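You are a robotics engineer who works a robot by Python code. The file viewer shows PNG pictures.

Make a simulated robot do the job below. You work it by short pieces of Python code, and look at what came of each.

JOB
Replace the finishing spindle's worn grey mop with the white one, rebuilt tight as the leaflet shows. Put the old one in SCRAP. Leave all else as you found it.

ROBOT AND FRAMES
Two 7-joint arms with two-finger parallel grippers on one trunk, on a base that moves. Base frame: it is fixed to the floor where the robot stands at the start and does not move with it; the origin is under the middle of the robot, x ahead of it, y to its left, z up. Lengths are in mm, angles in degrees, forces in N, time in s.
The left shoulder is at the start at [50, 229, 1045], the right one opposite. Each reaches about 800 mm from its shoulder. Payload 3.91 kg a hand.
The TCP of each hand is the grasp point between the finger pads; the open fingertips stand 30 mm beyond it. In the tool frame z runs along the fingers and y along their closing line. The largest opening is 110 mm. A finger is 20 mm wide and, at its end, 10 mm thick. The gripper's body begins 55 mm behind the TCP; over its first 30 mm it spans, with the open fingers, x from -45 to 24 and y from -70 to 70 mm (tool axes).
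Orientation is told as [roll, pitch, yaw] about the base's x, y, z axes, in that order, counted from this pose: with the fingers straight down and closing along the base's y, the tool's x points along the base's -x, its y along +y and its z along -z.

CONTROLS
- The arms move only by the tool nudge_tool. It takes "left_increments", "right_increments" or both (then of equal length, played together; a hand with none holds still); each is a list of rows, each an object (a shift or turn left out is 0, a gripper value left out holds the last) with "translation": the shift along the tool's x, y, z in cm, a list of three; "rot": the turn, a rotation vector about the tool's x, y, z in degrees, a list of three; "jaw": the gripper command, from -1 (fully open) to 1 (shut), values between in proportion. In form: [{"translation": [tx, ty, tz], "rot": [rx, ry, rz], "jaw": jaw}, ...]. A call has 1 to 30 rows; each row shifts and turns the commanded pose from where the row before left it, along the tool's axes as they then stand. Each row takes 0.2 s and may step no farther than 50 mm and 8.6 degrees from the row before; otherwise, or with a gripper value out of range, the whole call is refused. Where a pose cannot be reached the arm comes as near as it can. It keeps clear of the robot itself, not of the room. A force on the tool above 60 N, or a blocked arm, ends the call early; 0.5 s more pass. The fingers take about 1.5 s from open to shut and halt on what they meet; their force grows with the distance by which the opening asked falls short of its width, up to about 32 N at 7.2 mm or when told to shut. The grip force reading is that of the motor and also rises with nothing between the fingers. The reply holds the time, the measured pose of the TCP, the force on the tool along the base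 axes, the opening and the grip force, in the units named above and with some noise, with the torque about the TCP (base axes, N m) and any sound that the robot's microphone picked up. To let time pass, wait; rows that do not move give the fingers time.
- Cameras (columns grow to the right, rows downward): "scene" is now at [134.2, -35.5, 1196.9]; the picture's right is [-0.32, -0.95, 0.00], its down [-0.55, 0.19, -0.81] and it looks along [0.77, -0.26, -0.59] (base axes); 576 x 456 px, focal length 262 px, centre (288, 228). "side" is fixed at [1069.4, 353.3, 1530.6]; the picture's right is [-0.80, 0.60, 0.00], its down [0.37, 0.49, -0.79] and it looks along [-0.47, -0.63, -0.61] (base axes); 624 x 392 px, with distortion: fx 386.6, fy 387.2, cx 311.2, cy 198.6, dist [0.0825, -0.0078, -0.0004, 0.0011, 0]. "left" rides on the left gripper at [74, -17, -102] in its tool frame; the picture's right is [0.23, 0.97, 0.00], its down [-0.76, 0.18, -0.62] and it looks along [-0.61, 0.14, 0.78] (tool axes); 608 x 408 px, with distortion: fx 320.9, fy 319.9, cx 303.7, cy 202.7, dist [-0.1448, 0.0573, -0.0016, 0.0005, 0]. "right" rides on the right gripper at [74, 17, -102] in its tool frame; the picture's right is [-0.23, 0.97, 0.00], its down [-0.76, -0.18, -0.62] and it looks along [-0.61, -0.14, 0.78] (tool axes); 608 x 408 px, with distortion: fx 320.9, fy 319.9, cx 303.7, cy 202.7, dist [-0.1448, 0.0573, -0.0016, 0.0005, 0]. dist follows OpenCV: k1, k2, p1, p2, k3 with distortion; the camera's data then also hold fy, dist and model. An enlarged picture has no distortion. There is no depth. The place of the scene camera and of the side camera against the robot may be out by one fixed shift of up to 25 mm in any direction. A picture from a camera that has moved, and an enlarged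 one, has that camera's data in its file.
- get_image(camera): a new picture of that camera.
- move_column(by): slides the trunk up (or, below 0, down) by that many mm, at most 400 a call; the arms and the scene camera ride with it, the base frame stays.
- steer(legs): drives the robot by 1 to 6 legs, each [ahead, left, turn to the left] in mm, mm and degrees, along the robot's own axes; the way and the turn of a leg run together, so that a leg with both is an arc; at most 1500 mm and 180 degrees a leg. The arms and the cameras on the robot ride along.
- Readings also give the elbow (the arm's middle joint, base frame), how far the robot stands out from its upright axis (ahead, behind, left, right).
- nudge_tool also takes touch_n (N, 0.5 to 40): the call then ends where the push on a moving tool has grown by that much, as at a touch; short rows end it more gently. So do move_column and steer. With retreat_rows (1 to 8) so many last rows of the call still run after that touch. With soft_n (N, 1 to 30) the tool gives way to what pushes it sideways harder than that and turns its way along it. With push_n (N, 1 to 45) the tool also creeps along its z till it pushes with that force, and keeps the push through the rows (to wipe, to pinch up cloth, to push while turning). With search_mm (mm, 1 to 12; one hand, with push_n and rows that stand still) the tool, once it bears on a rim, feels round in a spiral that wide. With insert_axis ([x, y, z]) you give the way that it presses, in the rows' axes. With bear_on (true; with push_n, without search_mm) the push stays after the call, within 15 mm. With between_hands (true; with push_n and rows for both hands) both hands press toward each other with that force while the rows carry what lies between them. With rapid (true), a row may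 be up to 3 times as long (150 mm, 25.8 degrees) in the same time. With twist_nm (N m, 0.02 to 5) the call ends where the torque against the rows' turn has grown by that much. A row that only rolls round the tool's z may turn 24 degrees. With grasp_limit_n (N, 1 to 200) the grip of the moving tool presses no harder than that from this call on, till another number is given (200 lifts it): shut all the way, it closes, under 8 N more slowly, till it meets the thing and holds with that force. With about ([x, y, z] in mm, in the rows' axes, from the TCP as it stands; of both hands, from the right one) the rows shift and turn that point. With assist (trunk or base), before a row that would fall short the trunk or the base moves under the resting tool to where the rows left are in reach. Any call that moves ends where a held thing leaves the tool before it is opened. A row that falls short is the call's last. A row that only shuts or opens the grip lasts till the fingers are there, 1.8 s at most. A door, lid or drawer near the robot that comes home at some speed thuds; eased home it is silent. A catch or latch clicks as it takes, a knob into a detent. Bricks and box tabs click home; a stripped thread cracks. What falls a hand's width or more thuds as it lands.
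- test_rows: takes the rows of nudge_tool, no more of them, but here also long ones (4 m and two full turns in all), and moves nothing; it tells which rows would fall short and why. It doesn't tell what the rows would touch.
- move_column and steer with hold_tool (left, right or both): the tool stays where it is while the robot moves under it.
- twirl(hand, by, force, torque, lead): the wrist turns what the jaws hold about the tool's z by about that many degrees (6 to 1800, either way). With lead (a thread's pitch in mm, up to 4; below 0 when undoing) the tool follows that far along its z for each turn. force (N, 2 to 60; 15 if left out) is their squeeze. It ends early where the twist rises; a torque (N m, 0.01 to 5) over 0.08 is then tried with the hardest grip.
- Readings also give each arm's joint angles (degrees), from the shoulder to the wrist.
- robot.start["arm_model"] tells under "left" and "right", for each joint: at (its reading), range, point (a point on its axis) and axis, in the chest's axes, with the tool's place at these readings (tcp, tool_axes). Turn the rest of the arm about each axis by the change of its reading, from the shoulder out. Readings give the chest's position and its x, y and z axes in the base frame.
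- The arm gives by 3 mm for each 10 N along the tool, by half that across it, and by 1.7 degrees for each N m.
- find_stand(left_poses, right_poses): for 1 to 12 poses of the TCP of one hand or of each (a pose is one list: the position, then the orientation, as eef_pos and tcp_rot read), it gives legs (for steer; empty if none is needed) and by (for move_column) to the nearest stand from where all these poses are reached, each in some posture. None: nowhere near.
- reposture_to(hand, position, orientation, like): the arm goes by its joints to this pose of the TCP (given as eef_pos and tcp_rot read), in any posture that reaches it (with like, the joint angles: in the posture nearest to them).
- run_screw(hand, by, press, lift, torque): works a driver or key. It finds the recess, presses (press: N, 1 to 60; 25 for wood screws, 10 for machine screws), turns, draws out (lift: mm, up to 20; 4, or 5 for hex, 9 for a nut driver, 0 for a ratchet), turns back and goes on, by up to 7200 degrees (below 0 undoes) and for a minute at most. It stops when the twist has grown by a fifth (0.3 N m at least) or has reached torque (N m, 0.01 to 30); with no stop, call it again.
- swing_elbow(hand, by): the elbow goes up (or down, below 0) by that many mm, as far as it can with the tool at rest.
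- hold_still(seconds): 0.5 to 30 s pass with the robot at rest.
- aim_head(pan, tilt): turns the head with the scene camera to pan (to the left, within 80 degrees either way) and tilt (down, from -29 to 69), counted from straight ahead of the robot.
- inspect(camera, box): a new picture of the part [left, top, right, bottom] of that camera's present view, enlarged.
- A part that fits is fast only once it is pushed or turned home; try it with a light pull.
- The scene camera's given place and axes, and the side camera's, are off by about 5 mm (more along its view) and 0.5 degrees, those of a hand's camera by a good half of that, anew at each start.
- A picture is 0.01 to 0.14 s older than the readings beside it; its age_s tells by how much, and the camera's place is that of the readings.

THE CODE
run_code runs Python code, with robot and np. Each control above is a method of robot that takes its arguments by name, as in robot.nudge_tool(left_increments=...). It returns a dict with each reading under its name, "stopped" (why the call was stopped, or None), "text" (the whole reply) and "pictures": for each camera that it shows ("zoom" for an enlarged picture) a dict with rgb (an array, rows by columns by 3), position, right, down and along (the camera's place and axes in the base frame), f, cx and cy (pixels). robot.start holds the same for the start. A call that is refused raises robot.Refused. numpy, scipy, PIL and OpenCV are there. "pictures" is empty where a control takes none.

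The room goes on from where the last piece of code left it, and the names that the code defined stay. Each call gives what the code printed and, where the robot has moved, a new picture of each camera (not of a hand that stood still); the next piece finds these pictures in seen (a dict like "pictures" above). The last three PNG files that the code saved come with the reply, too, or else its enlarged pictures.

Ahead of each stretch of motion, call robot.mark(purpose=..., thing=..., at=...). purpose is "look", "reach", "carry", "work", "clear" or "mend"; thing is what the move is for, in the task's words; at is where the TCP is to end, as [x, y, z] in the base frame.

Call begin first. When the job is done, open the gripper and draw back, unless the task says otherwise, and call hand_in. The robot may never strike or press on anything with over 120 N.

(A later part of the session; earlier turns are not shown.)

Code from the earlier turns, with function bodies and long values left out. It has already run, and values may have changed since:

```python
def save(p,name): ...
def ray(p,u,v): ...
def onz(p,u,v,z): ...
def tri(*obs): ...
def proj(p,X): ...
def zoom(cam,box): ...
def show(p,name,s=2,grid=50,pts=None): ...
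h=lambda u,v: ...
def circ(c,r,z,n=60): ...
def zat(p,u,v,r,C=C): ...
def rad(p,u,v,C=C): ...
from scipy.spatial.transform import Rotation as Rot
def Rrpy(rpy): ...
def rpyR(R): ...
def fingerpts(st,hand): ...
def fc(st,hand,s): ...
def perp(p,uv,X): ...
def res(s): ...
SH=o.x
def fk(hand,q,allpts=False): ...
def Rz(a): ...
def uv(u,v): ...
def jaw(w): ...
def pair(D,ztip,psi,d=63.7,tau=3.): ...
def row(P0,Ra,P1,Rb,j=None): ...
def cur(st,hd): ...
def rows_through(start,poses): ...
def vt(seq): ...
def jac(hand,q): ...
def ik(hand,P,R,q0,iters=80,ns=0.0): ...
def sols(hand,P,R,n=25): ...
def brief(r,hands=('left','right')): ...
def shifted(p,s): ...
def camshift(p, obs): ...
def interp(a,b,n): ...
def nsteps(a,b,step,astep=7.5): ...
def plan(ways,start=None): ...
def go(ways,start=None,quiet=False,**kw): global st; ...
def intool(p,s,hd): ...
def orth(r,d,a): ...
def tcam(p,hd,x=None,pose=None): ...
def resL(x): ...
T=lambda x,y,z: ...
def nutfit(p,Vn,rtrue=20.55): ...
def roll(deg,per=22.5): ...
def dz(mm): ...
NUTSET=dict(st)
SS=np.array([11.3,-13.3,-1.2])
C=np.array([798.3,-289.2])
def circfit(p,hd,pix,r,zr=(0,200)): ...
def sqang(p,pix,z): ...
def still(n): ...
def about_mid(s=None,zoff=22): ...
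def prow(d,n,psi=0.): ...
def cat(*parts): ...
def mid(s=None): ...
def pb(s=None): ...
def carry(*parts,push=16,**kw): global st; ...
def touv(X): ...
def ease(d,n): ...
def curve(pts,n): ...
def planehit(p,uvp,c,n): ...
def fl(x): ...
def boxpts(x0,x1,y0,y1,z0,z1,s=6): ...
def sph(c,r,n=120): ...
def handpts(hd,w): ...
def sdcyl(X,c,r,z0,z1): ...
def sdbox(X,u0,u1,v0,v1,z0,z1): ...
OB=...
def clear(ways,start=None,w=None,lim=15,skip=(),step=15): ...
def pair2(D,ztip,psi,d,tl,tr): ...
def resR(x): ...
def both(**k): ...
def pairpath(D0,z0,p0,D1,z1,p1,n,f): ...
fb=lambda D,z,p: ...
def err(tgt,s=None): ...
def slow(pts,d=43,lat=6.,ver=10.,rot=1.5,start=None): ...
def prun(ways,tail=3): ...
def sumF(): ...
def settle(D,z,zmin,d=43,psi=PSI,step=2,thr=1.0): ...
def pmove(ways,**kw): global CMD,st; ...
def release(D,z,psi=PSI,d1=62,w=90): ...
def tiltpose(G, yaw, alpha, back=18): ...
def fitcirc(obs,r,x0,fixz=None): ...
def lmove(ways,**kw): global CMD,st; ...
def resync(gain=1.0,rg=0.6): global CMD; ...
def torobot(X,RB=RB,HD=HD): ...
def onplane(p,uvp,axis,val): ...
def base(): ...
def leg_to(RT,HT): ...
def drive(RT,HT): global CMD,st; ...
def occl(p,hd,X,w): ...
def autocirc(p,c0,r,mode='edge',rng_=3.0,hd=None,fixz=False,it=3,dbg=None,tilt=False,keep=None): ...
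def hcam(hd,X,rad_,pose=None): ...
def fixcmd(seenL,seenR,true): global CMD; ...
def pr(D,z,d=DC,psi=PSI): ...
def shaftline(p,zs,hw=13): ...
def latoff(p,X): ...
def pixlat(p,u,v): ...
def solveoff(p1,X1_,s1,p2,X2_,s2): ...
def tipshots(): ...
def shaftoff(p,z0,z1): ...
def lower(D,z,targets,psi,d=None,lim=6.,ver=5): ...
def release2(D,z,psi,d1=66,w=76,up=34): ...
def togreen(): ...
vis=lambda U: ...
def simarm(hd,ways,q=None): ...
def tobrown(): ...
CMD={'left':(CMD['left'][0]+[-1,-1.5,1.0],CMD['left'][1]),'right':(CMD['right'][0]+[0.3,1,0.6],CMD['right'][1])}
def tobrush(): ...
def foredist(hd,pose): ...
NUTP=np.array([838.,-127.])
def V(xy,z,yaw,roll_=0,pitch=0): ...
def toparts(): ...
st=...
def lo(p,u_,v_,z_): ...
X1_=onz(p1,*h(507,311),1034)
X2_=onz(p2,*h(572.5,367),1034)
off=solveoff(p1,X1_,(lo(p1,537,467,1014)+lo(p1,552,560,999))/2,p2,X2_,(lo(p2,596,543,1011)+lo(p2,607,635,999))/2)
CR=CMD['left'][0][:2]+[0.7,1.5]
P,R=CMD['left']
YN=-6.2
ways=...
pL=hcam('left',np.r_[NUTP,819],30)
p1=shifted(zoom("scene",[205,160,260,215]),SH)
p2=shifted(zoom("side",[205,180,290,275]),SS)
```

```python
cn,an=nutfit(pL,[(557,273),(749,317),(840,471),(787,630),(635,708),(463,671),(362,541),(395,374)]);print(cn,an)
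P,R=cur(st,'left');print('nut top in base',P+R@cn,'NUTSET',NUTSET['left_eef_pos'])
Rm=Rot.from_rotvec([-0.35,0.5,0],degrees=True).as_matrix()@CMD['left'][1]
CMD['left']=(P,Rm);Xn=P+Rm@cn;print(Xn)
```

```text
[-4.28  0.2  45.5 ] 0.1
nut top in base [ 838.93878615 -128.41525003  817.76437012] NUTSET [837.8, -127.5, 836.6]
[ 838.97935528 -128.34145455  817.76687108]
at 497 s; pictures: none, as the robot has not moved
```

```python
NP=Xn[:2]
lmove([{'left':V(NP,845,YN),'n':2,'w':{'left':48}}])
lmove([{'left':V(NP,834,YN),'n':2}],touch_n=5)
if not st['stopped']:
    st=robot.nudge_tool(left_increments=[{'jaw':1}],grasp_limit_n=200);brief(st,['left'])
pL=hcam('left',np.r_[NP,819],28);show(pL,'c.png',grid=0)
```

```text
t 497.8 stopped: None
  left [838.9, -127.8, 845.7] [0.2, 0.2, -6.1] F [0.2, 0.0, 0.6] M [0.0, 0.01, 0.0] w 48.2 g 0.0 q [61.5, 50.5, -81.9, 89.9, 71.8, -76.3, 41.0] el [628.4, 71.1, 1114.2]
  chest [339.5, -353.7, 1213.6] base [336.9, -353.8, -6.5] out [519.0, 295.0, 521.0, 464.0]
  extra {"left joints allow a turn about the tool's z of": [210.0, -130.0]}
t 498.7 stopped: None
  left [839.6, -126.9, 834.8] [0.1, 0.2, -6.1] F [0.9, 0.4, 0.8] M [-0.02, 0.01, 0.01] w 48.2 g 0.1 q [60.5, 50.0, -82.1, 88.7, 71.1, -74.9, 40.6] el [625.4, 72.5, 1109.4]
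  chest [339.4, -353.6, 1213.6] base [336.9, -353.8, -6.5] out [519.0, 295.0, 519.0, 464.0]
  extra {"left joints allow a turn about the tool's z of": [210.0, -130.0]}
t 499.2 stopped: None
  left [839.5, -127.1, 834.8] [0.1, 0.2, -6.1] F [-1.1, -0.1, 0.2] M [-0.01, 0.01, 0.0] w 38.5 g 32.0 q [60.4, 50.0, -82.1, 88.7, 71.1, -74.9, 40.6] el [625.4, 72.5, 1109.4]
  chest [339.5, -353.6, 1213.6] base [336.9, -353.8, -6.5] out [519.0, 295.0, 519.0, 464.0]
  extra {'left_mean force': [-0.21, -0.23, 0.22], 'right_mean force': [-0.21, -0.02, 0.02], "left joints allow a turn about the tool's z of": [210.0, -130.0]}
at 499 s; pictures: scene, left, side, c.png
```

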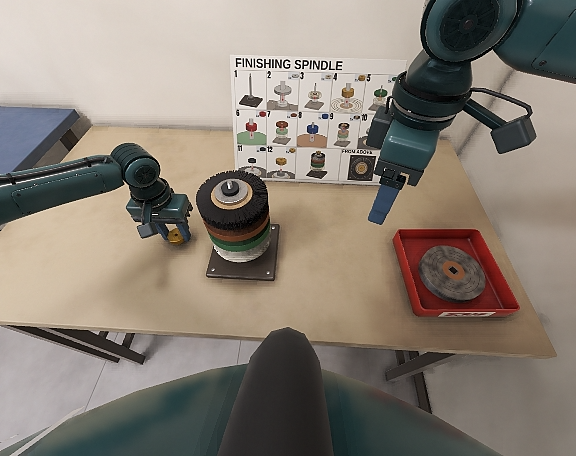

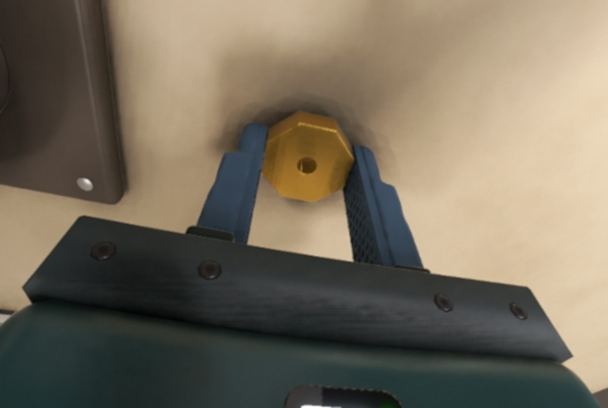

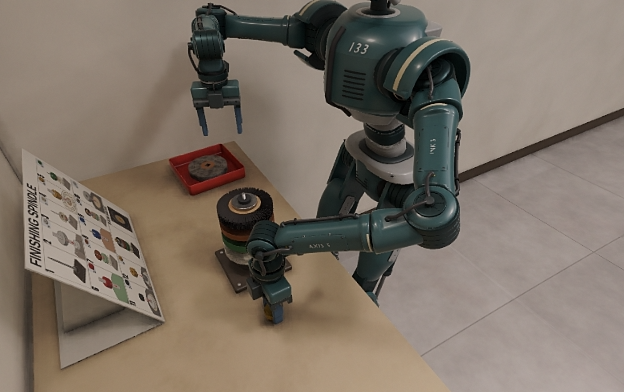

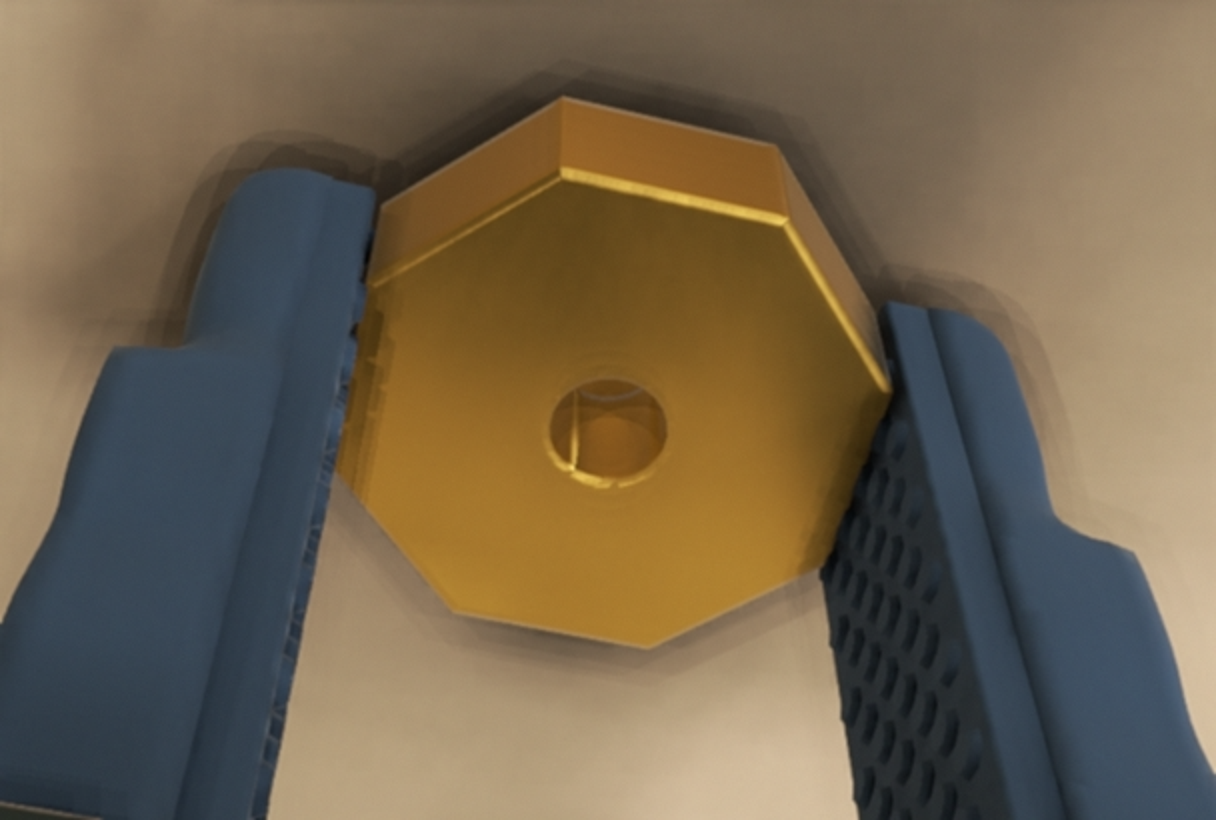

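```python
cn,an=nutfit(pL,[(562,170),(785,217),(892,390),(823,571),(649,648),(453,613),(333,468),(367,287)]);print(cn,an)
Y0=84.
ways=[{'left':V(NP,850,YN),'n':1},{'left':V(NP,930,4),'n':3},{'left':V(uv(21,150),1020,30),'n':4},{'left':V(uv(14,105),1062,52),'n':3},{'left':V(uv(3,25),1068,76),'n':3},{'left':V(C,1066,Y0),'n':2},{'left':V(C,1060,Y0),'n':1},{'left':V(C,1060,Y0),'n':1}]
cl=clear(ways,None,None,lim=20,skip=('table','nut'));print(cl)
if all(k[2]=='shaft' and v[0]>8 for k,v in cl.items() if k!='hands') and 'hands' not in cl:
    robot.mark(purpose="carry",thing="brass nut",at=[C[0],C[1],1049])
    lmove(ways);err({'left':CMD['left']})
    p1=shifted(zoom("scene",[205,150,260,210]),SH);show(p1,'a.png',grid=0)
    p2=shifted(zoom("side",[222,168,268,208]),SS);show(p2,'b.png',grid=0)
    pL=hcam('left',np.r_[C,1018],40);show(pL,'c.png',grid=0)
```

```text
[ 0.83 -0.2  16.75] 0.0
{('left', 'finger', 'shaft'): (14.8, 7)}
t 501.2 stopped: stopped in row 8 (left hand): the held thing left the tool; the commanded pose is now the measured one
  left [836.3, -135.1, 989.7] [0.0, -0.3, 20.5] F [0.8, 0.1, -0.4] M [0.03, -0.01, 0.02] w 0.1 g 22.6 q [72.5, 54.0, -73.0, 100.3, 80.2, -94.4, 71.6] el [633.3, 80.9, 1161.5]
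  chest [338.8, -352.8, 1213.2] base [336.9, -353.8, -6.5] out [517.0, 295.0, 537.0, 464.0]
  extra {"left joints allow a turn about the tool's z of": [240.0, -100.0], 'heard': 'thud', 'stopped in row 8 (left hand)': 'the held thing left the tool; the commanded pose is now the measured one'}
  err left [0. 0. 0.] [0. 0. 0.]
Traceback (most recent call last):
  File "code156", line 10, in <module>
    pL=hcam('left',np.r_[C,1018],40);show(pL,'c.png',grid=0)
  File "code87", line 39, in hcam
    p=tcam(zoom(hd,b),hd,pose=pose);p['pose']=pose;return p
           ~~~~^^^^^^
  File "code4", line 27, in zoom
    return robot.inspect(camera=cam,box=[float(b) for b in box])['pictures']['zoom']
           ~~~~~~~~~~~~~^^^^^^^^^^^^^^^^^^^^^^^^^^^^^^^^^^^^^^^^
Refused: -318.5627299388969 is not a number from 0 to 608
at 501 s; pictures: scene, left, side, a.png, b.png
```

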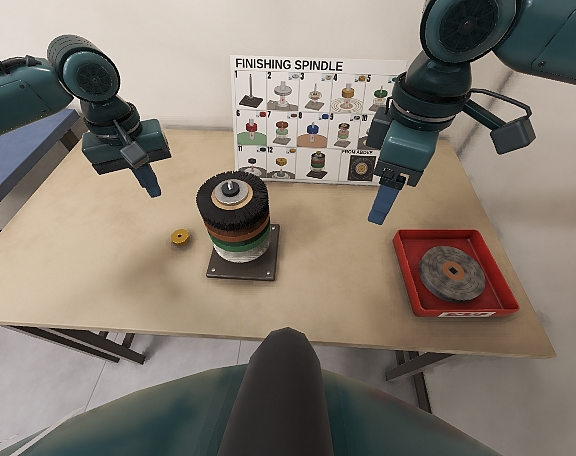

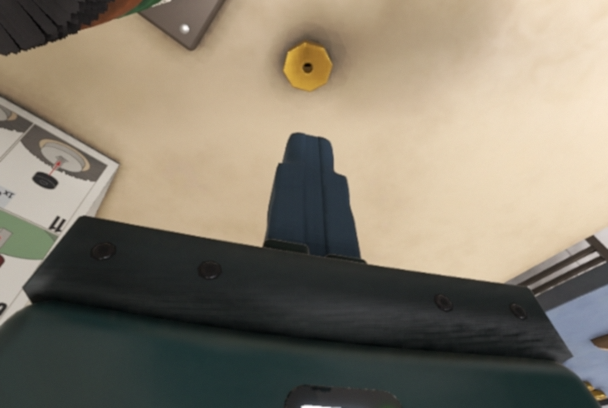

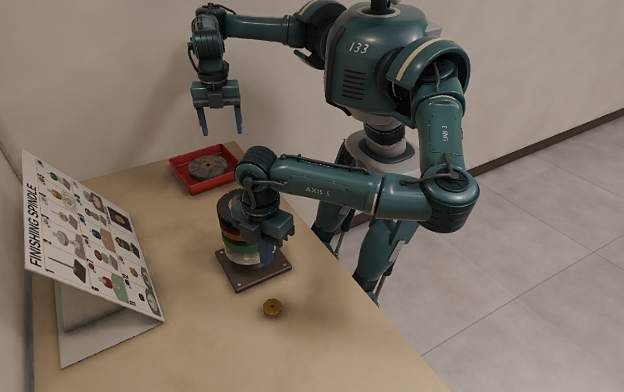

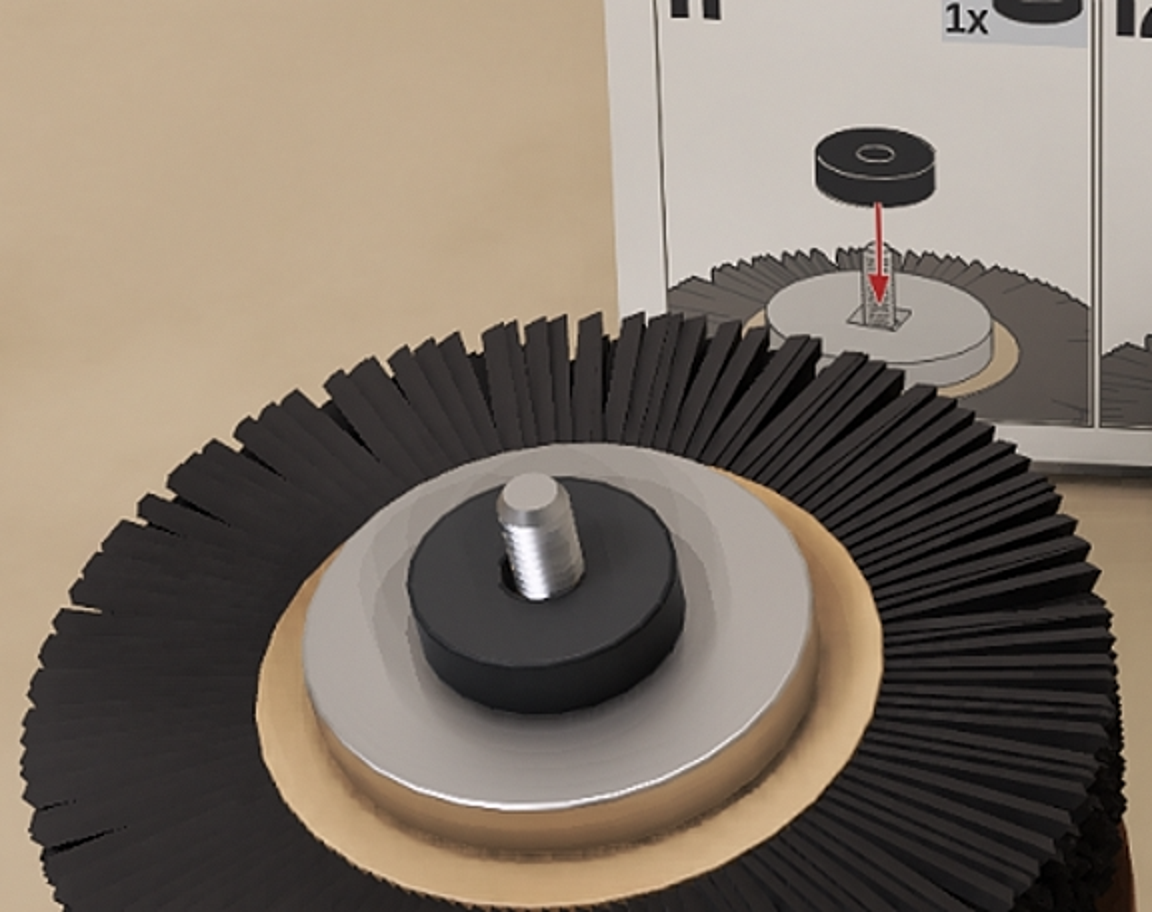

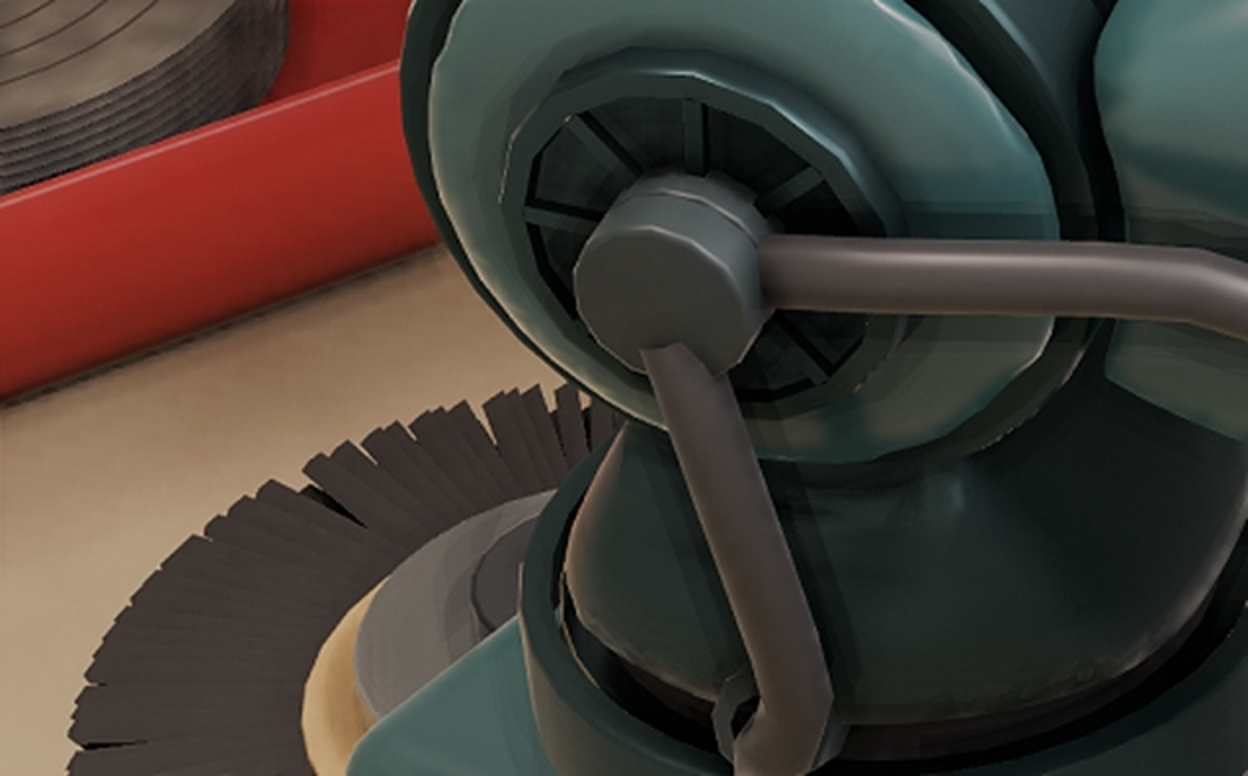

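```python
qn=shifted(zoom("scene",[165,224,196,250]),SH);show(qn,'a.png',grid=0)
qs=shifted(zoom("side",[255,294,291,322]),SS);show(qs,'b.png',grid=0)
pL=tcam(zoom('left',[258,30,358,100]),'left',pose=CMD['left']);show(pL,'c.png',grid=0)
print(st['text'][:900])
```

```text
time_s: 501.2
left_eef_pos: [836.3, -135.1, 989.7]
left_tcp_rot: [0.0, -0.3, 20.5]
left_wrist_force: [0.8, 0.1, -0.4]
left_moment: [0.03, -0.01, 0.02]
left_gripper_width: 0.1
left_grip_force: 22.6
left_joint angles: [72.5, 54.0, -73.0, 100.3, 80.2, -94.4, 71.6]
left_elbow: [633.3, 80.9, 1161.5]
right_eef_pos: [727.5, -522.7, 1072.2]
right_tcp_rot: [0.0, 0.0, 61.6]
right_wrist_force: [0.5, 0.0, 0.5]
right_moment: [0.01, 0.02, 0.03]
right_gripper_width: 76.0
right_grip_force: 0.1
right_joint angles: [93.7, 38.0, -85.1, 112.0, 95.3, -95.6, 6.0]
right_elbow: [595.4, -790.5, 1232.5]
left joints allow a turn about the tool's z of: [240.0, -100.0]
trunk travel left (down, up): [-434.0, 69.0]
robot x, y, heading: [336.9, -353.8, -6.5]
stands out: [517.0, 295.0, 537.0, 464.0]
chest position: [338.8, -352.8, 1213.2]
chest axes: [[0.9931, -0.117, -0.0002], [0.117, 0.9931, -0.0003], [0.0002, 0.0003,
at 501 s; pictures: a.png, b.png, c.png
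```

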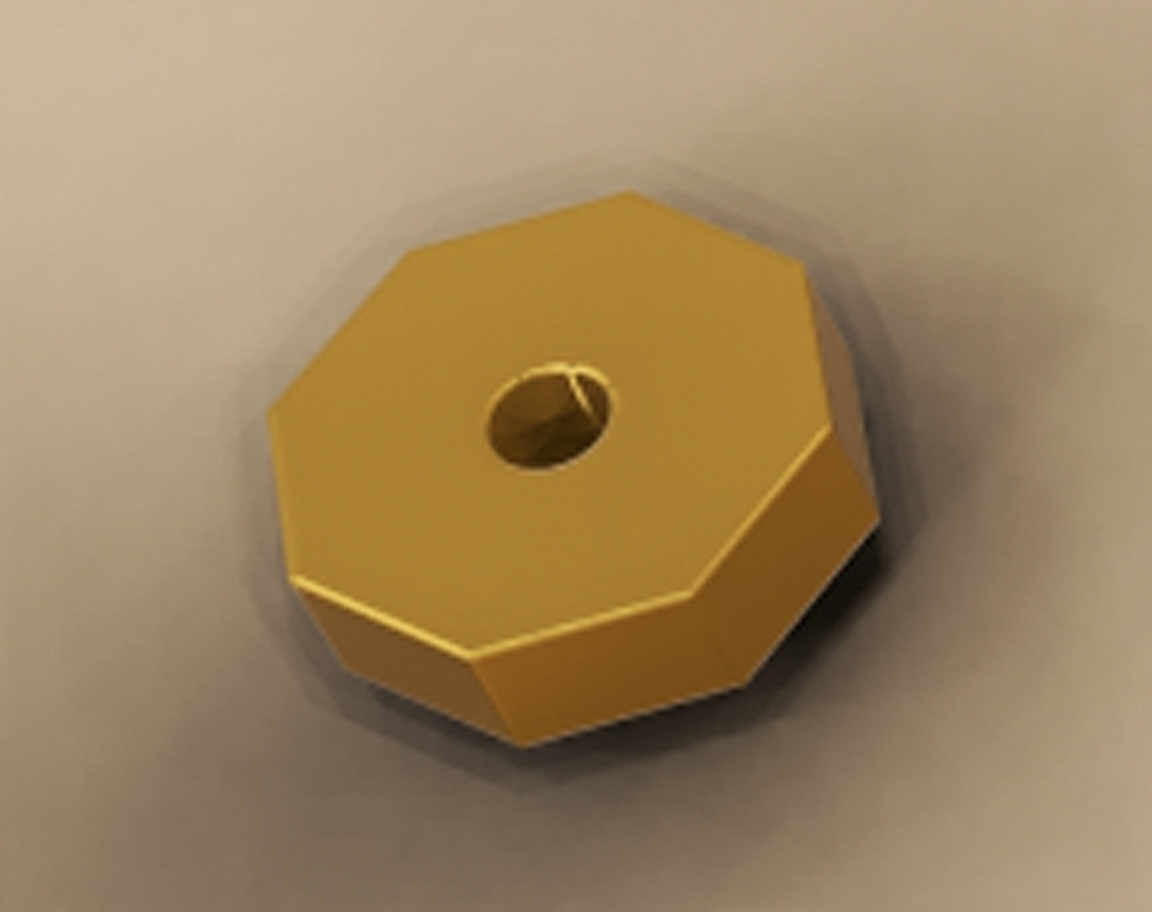

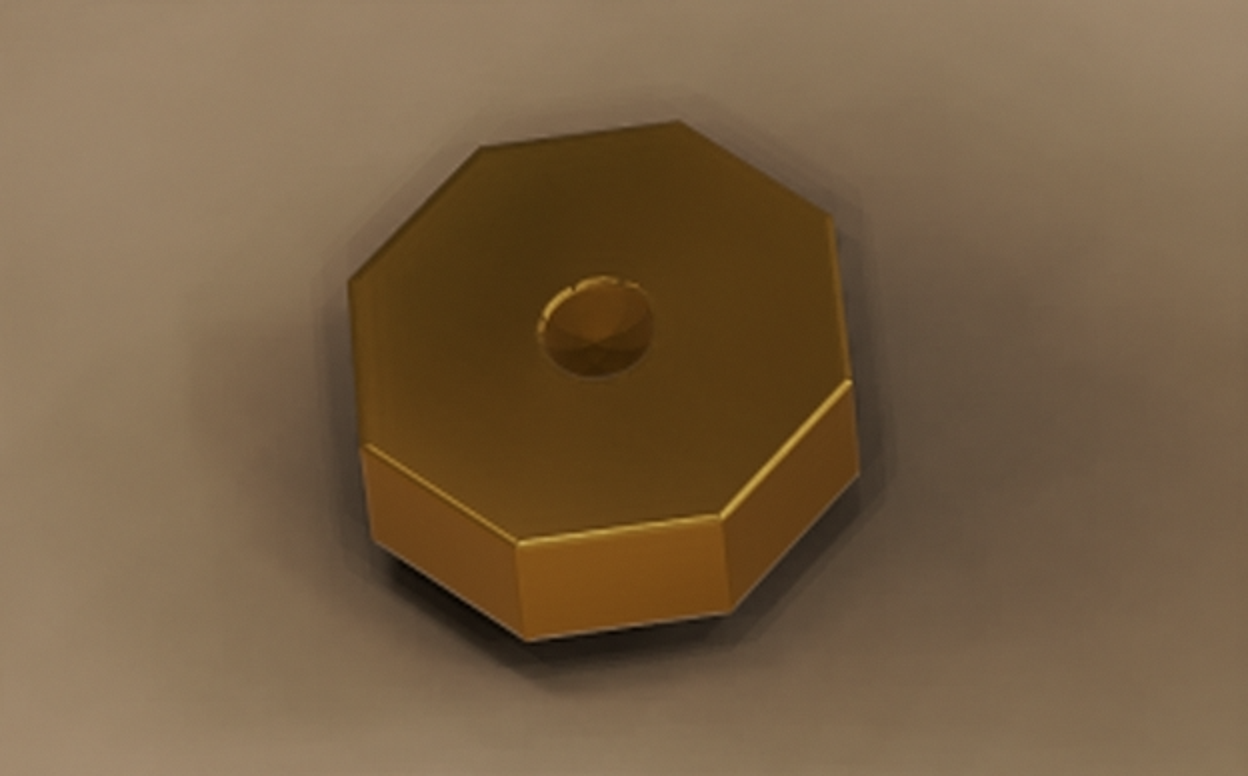

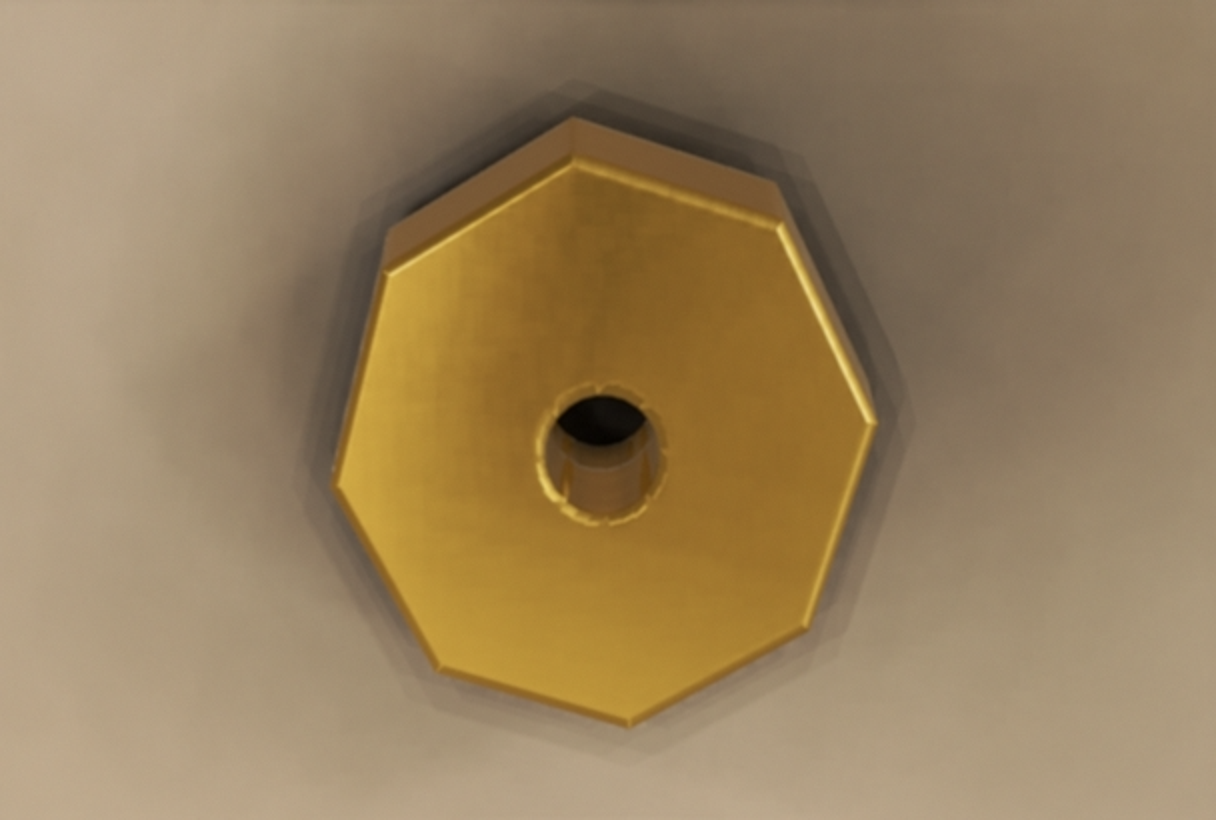

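```python
def octo(p,pix,z):
    V_=np.array([onz(p,*h(u_,v_),z) for u_,v_ in pix]);c=V_.mean(0);d=V_-c
    return c.round(1),round(float(np.degrees(np.angle(-np.exp(8j*np.arctan2(d[:,1],d[:,0])).mean()))/8),1),np.linalg.norm(d,axis=1).mean().round(2)
o1=octo(pL,[(575,158),(783,224),(877,422),(809,628),(630,728),(437,670),(331,487),(384,273)],818.2)
o2=octo(qn,[(631,191),(805,263),(830,428),(691,594),(470,655),(291,579),(266,413),(410,252)],818.2)
o3=octo(qs,[(680,120),(832,214),(851,381),(722,515),(519,542),(366,444),(347,283),(481,146)],818.2)
print(o1,o2,o3)
```

```text
(array([ 836.1, -133.5,  818.2]), 17.6, np.float64(20.6)) (array([ 831.2, -132.6,  818.2]), 17.4, np.float64(21.05)) (array([ 833.7, -136.9,  818.2]), 17.8, np.float64(20.56))
at 501 s; pictures: none, as the robot has not moved
```

```python
NP=np.array([836.1,-133.4]);YN=17.6
OB['nut']=lambda X:sdcyl(X,NP,20.6,800,818.5)
ways=[{'left':V(NP,905,YN),'n':4,'w':{'left':54}},{'left':V(NP,852,YN),'n':3},{'left':V(NP,852,YN),'n':1}]
print(clear(ways+[{'left':V(NP,832,YN)}],None,54,lim=25,skip=('table',)))
robot.mark(purpose="mend",thing="brass nut",at=[NP[0],NP[1],832])
lmove(ways)
pL=hcam('left',np.r_[NP,818.2],28);show(pL,'c.png',grid=0)
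```

```text
{('left', 'finger', 'nut'): (6.5, 3)}
t 503.0 stopped: None
  left [838.0, -134.0, 850.3] [0.3, -0.1, 17.8] F [-0.3, -0.1, 0.6] M [0.02, 0.0, 0.01] w 53.5 g 0.0 q [60.6, 50.1, -79.9, 91.1, 70.8, -78.0, 66.0] el [628.4, 69.2, 1111.4]
  chest [338.7, -353.2, 1214.3] base [336.9, -353.8, -6.5] out [518.0, 295.0, 521.0, 464.0]
  extra {"left joints allow a turn about the tool's z of": [240.0, -110.0]}
at 503 s; pictures: scene, left, side, c.png
```

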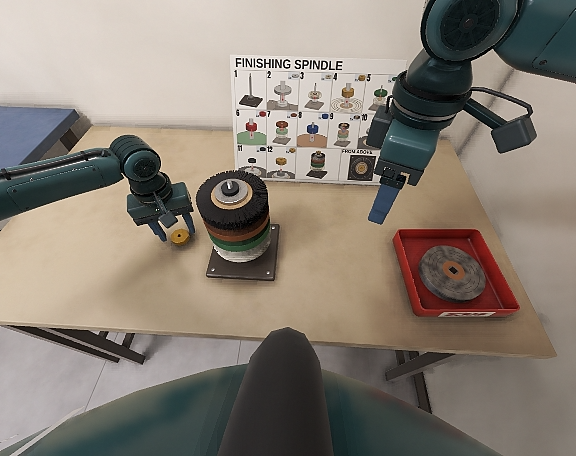

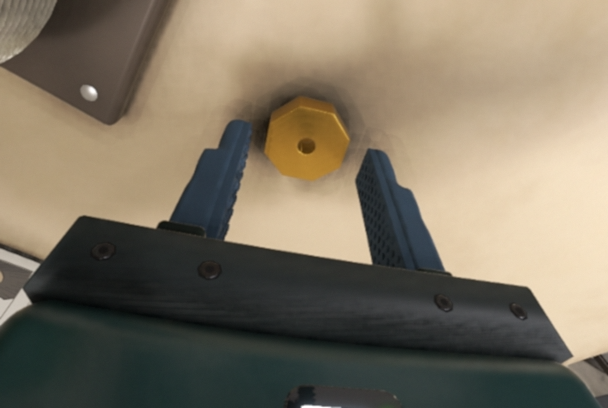

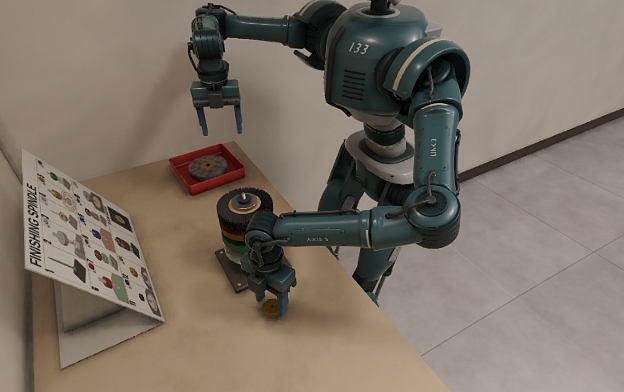

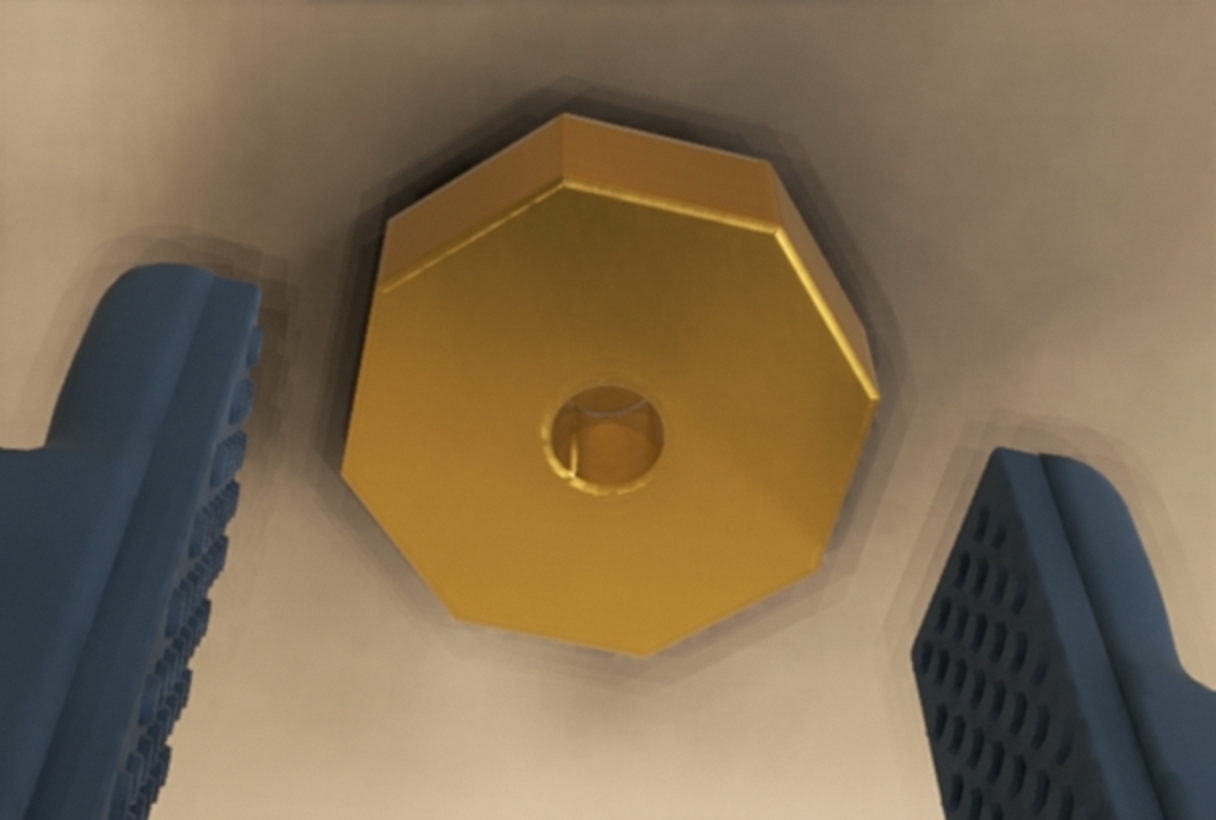

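```python
cn,an=nutfit(pL,[(563,180),(779,228),(880,400),(816,571),(648,658),(456,619),(341,473),(380,290)]);print(cn,an)
P,R=CMD['left'];T_=P+R@(cn-[0,0,14.2]);print(T_)
lmove([{'left':V(T_,T_[2]+10,YN),'n':1,'w':{'left':48}},{'left':V(T_,T_[2],YN),'n':2}],touch_n=5)
if not st['stopped']:
    st=robot.nudge_tool(left_increments=[{'jaw':1},{},{}],grasp_limit_n=200);brief(st,['left'])
    pA=hcam('left',np.r_[T_[:2],T_[2]-14],28);show(pA,'a.png',grid=0)
    lmove([{'left':V(T_,T_[2]+4,YN),'n':1},{'left':V(T_,T_[2]+20,YN),'n':2},{'left':V(T_,T_[2]+20,YN),'n':2}])
    pB=hcam('left',np.r_[T_[:2],T_[2]+6],28);show(pB,'b.png',grid=0)
```

```text
[ 1.12 -0.26 34.  ] 0.3
[ 835.11104262 -133.98648385  832.2       ]
t 504.2 stopped: None
  left [835.3, -134.1, 830.6] [0.3, -0.1, 17.9] F [0.8, 0.0, 0.1] M [0.03, 0.0, 0.05] w 47.7 g 0.1 q [58.7, 49.2, -80.4, 89.5, 69.4, -75.9, 65.8] el [629.3, 65.9, 1100.6]
  chest [338.7, -353.2, 1214.3] base [336.9, -353.8, -6.5] out [515.0, 295.0, 517.0, 464.0]
  extra {"left joints allow a turn about the tool's z of": [240.0, -110.0]}
t 505.1 stopped: None
  left [835.3, -134.2, 830.6] [0.3, -0.1, 17.8] F [-1.1, 0.1, 0.3] M [0.03, -0.03, 0.02] w 38.3 g 32.5 q [58.7, 49.2, -80.4, 89.5, 69.4, -75.8, 65.8] el [629.3, 65.9, 1100.6]
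  chest [338.7, -353.2, 1214.3] base [336.9, -353.8, -6.5] out [515.0, 295.0, 517.0, 464.0]
  extra {'left_mean force': [0.12, 0.18, 0.22], 'right_mean force': [-0.27, 0.16, -0.12], "left joints allow a turn about the tool's z of": [240.0, -110.0]}
t 506.2 stopped: None
  left [834.9, -133.5, 854.1] [0.2, -0.1, 17.9] F [-0.4, 0.0, -1.9] M [0.02, 0.02, -0.05] w 38.3 g 31.9 q [60.2, 50.5, -79.3, 91.9, 70.5, -78.4, 66.3] el [626.2, 72.2, 1110.2]
  chest [338.8, -353.2, 1214.3] base [336.9, -353.8, -6.5] out [515.0, 295.0, 522.0, 464.0]
  extra {'left_mean force': [0.02, 0.15, -1.25], 'right_mean force': [0.14, -0.11, -0.41], "left joints allow a turn about the tool's z of": [240.0, -110.0]}
at 506 s; pictures: scene, left, side, a.png, b.png
```

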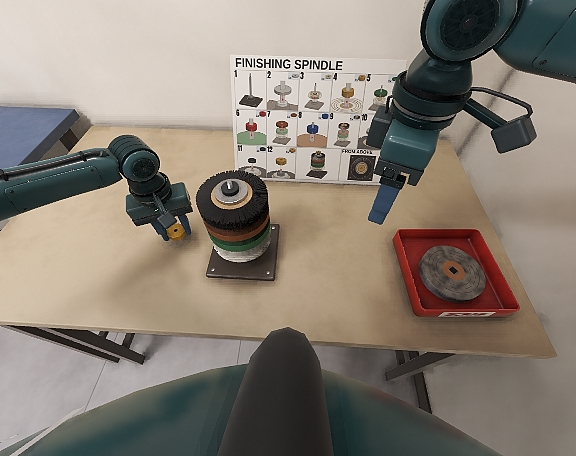

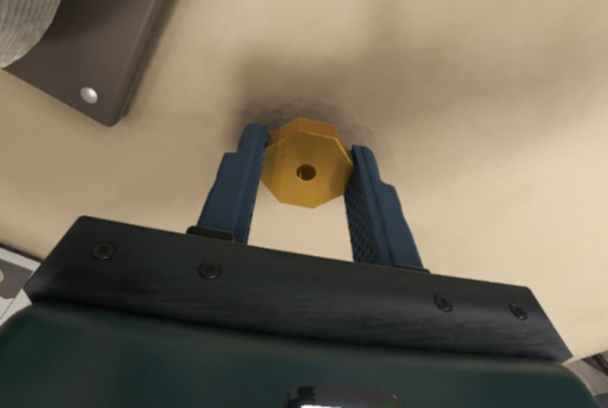

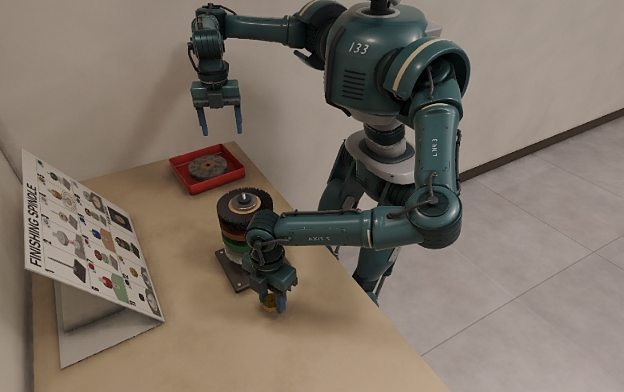

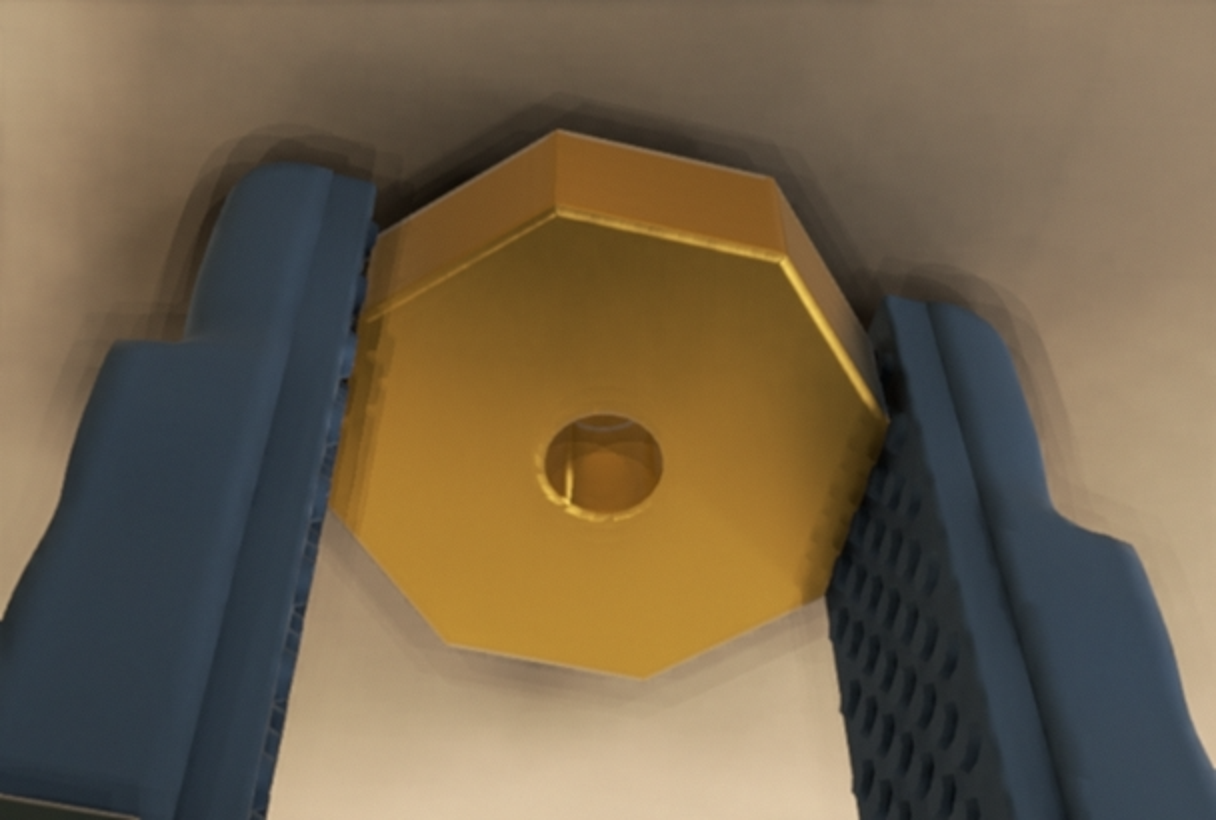

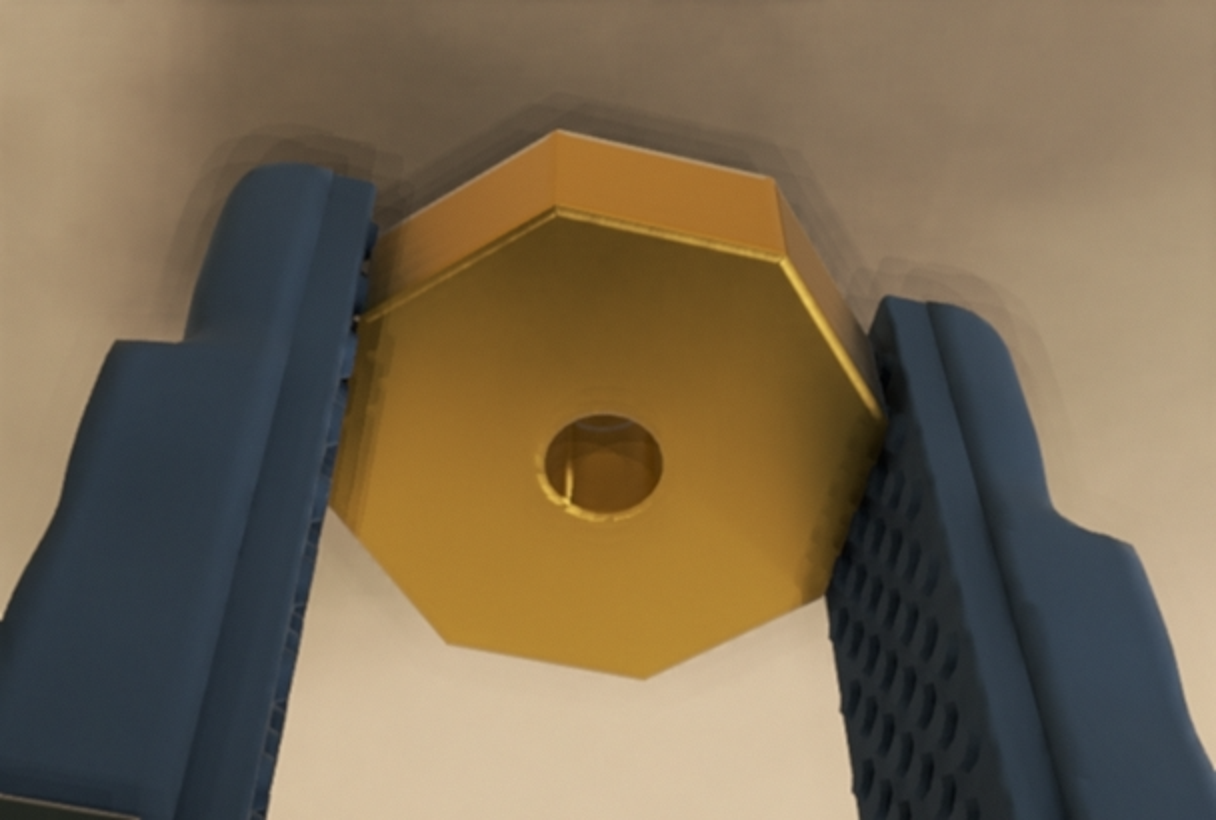

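```python
cn,an=nutfit(pB,[(556,208),(785,256),(888,420),(826,596),(644,680),(446,644),(327,503),(360,322)]);print(cn,an);NUTIN=cn
ways=[{'left':V(T_,860,YN),'n':1},{'left':V(T_+[2,2,0],950,24),'n':7},{'left':V(uv(20,145),1025,38),'n':6},{'left':V(uv(13,100),1062,54),'n':4},{'left':V(uv(3,22),1066,77),'n':5},{'left':V(C,1063,Y0),'n':3},{'left':V(C,1058,Y0),'n':1},{'left':V(C,1058,Y0),'n':1}]
cl=clear(ways,None,None,lim=20,skip=('table','nut'));print(cl)
if all(k[2]=='shaft' and v[0]>7 for k,v in cl.items() if k!='hands') and 'hands' not in cl:
    robot.mark(purpose="carry",thing="brass nut",at=[C[0],C[1],1047])
    lmove(ways);err({'left':CMD['left']})
    if not st['stopped']:
        p1=shifted(zoom("scene",[205,150,260,210]),SH);show(p1,'a.png',grid=0)
        p2=shifted(zoom("side",[222,168,268,208]),SS);show(p2,'b.png',grid=0)
        pL=hcam('left',np.r_[C,1018],40);show(pL,'c.png',grid=0)
```

```text
[-0.97 -0.09 14.25] -0.3
{('left', 'finger', 'shaft'): (13.4, 6), ('left', 'finger', 'ring'): (20.0, 7)}
at 506 s; pictures: none, as the robot has not moved
```

```python
robot.mark(purpose="carry",thing="brass nut",at=[C[0],C[1],1047])
lmove(ways);err({'left':CMD['left']})
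if not st['stopped']:
    p1=shifted(zoom("scene",[205,150,260,210]),SH);show(p1,'a.png',grid=0)
    p2=shifted(zoom("side",[222,168,268,208]),SS);show(p2,'b.png',grid=0)
    pL=hcam('left',np.r_[C,1018],40);show(pL,'c.png',grid=0)
```

```text
t 512.0 stopped: None
  left [796.3, -290.5, 1057.6] [0.2, 0.0, 84.0] F [-0.1, -0.1, -1.2] M [-0.01, 0.01, -0.02] w 38.3 g 32.3 q [82.7, 32.7, -74.3, 101.8, 86.4, -102.8, 158.7] el [703.8, -14.0, 1183.4]
  chest [338.8, -353.2, 1214.0] base [336.9, -353.8, -6.5] out [505.0, 295.0, 446.0, 464.0]
  extra {"left joints allow a turn about the tool's z of": [330.0, -10.0]}
  err left [-2.  -1.3 -0.4] [ 0.   0.2 -0. ]
at 512 s; pictures: scene, left, side, a.png, b.png, c.png
```

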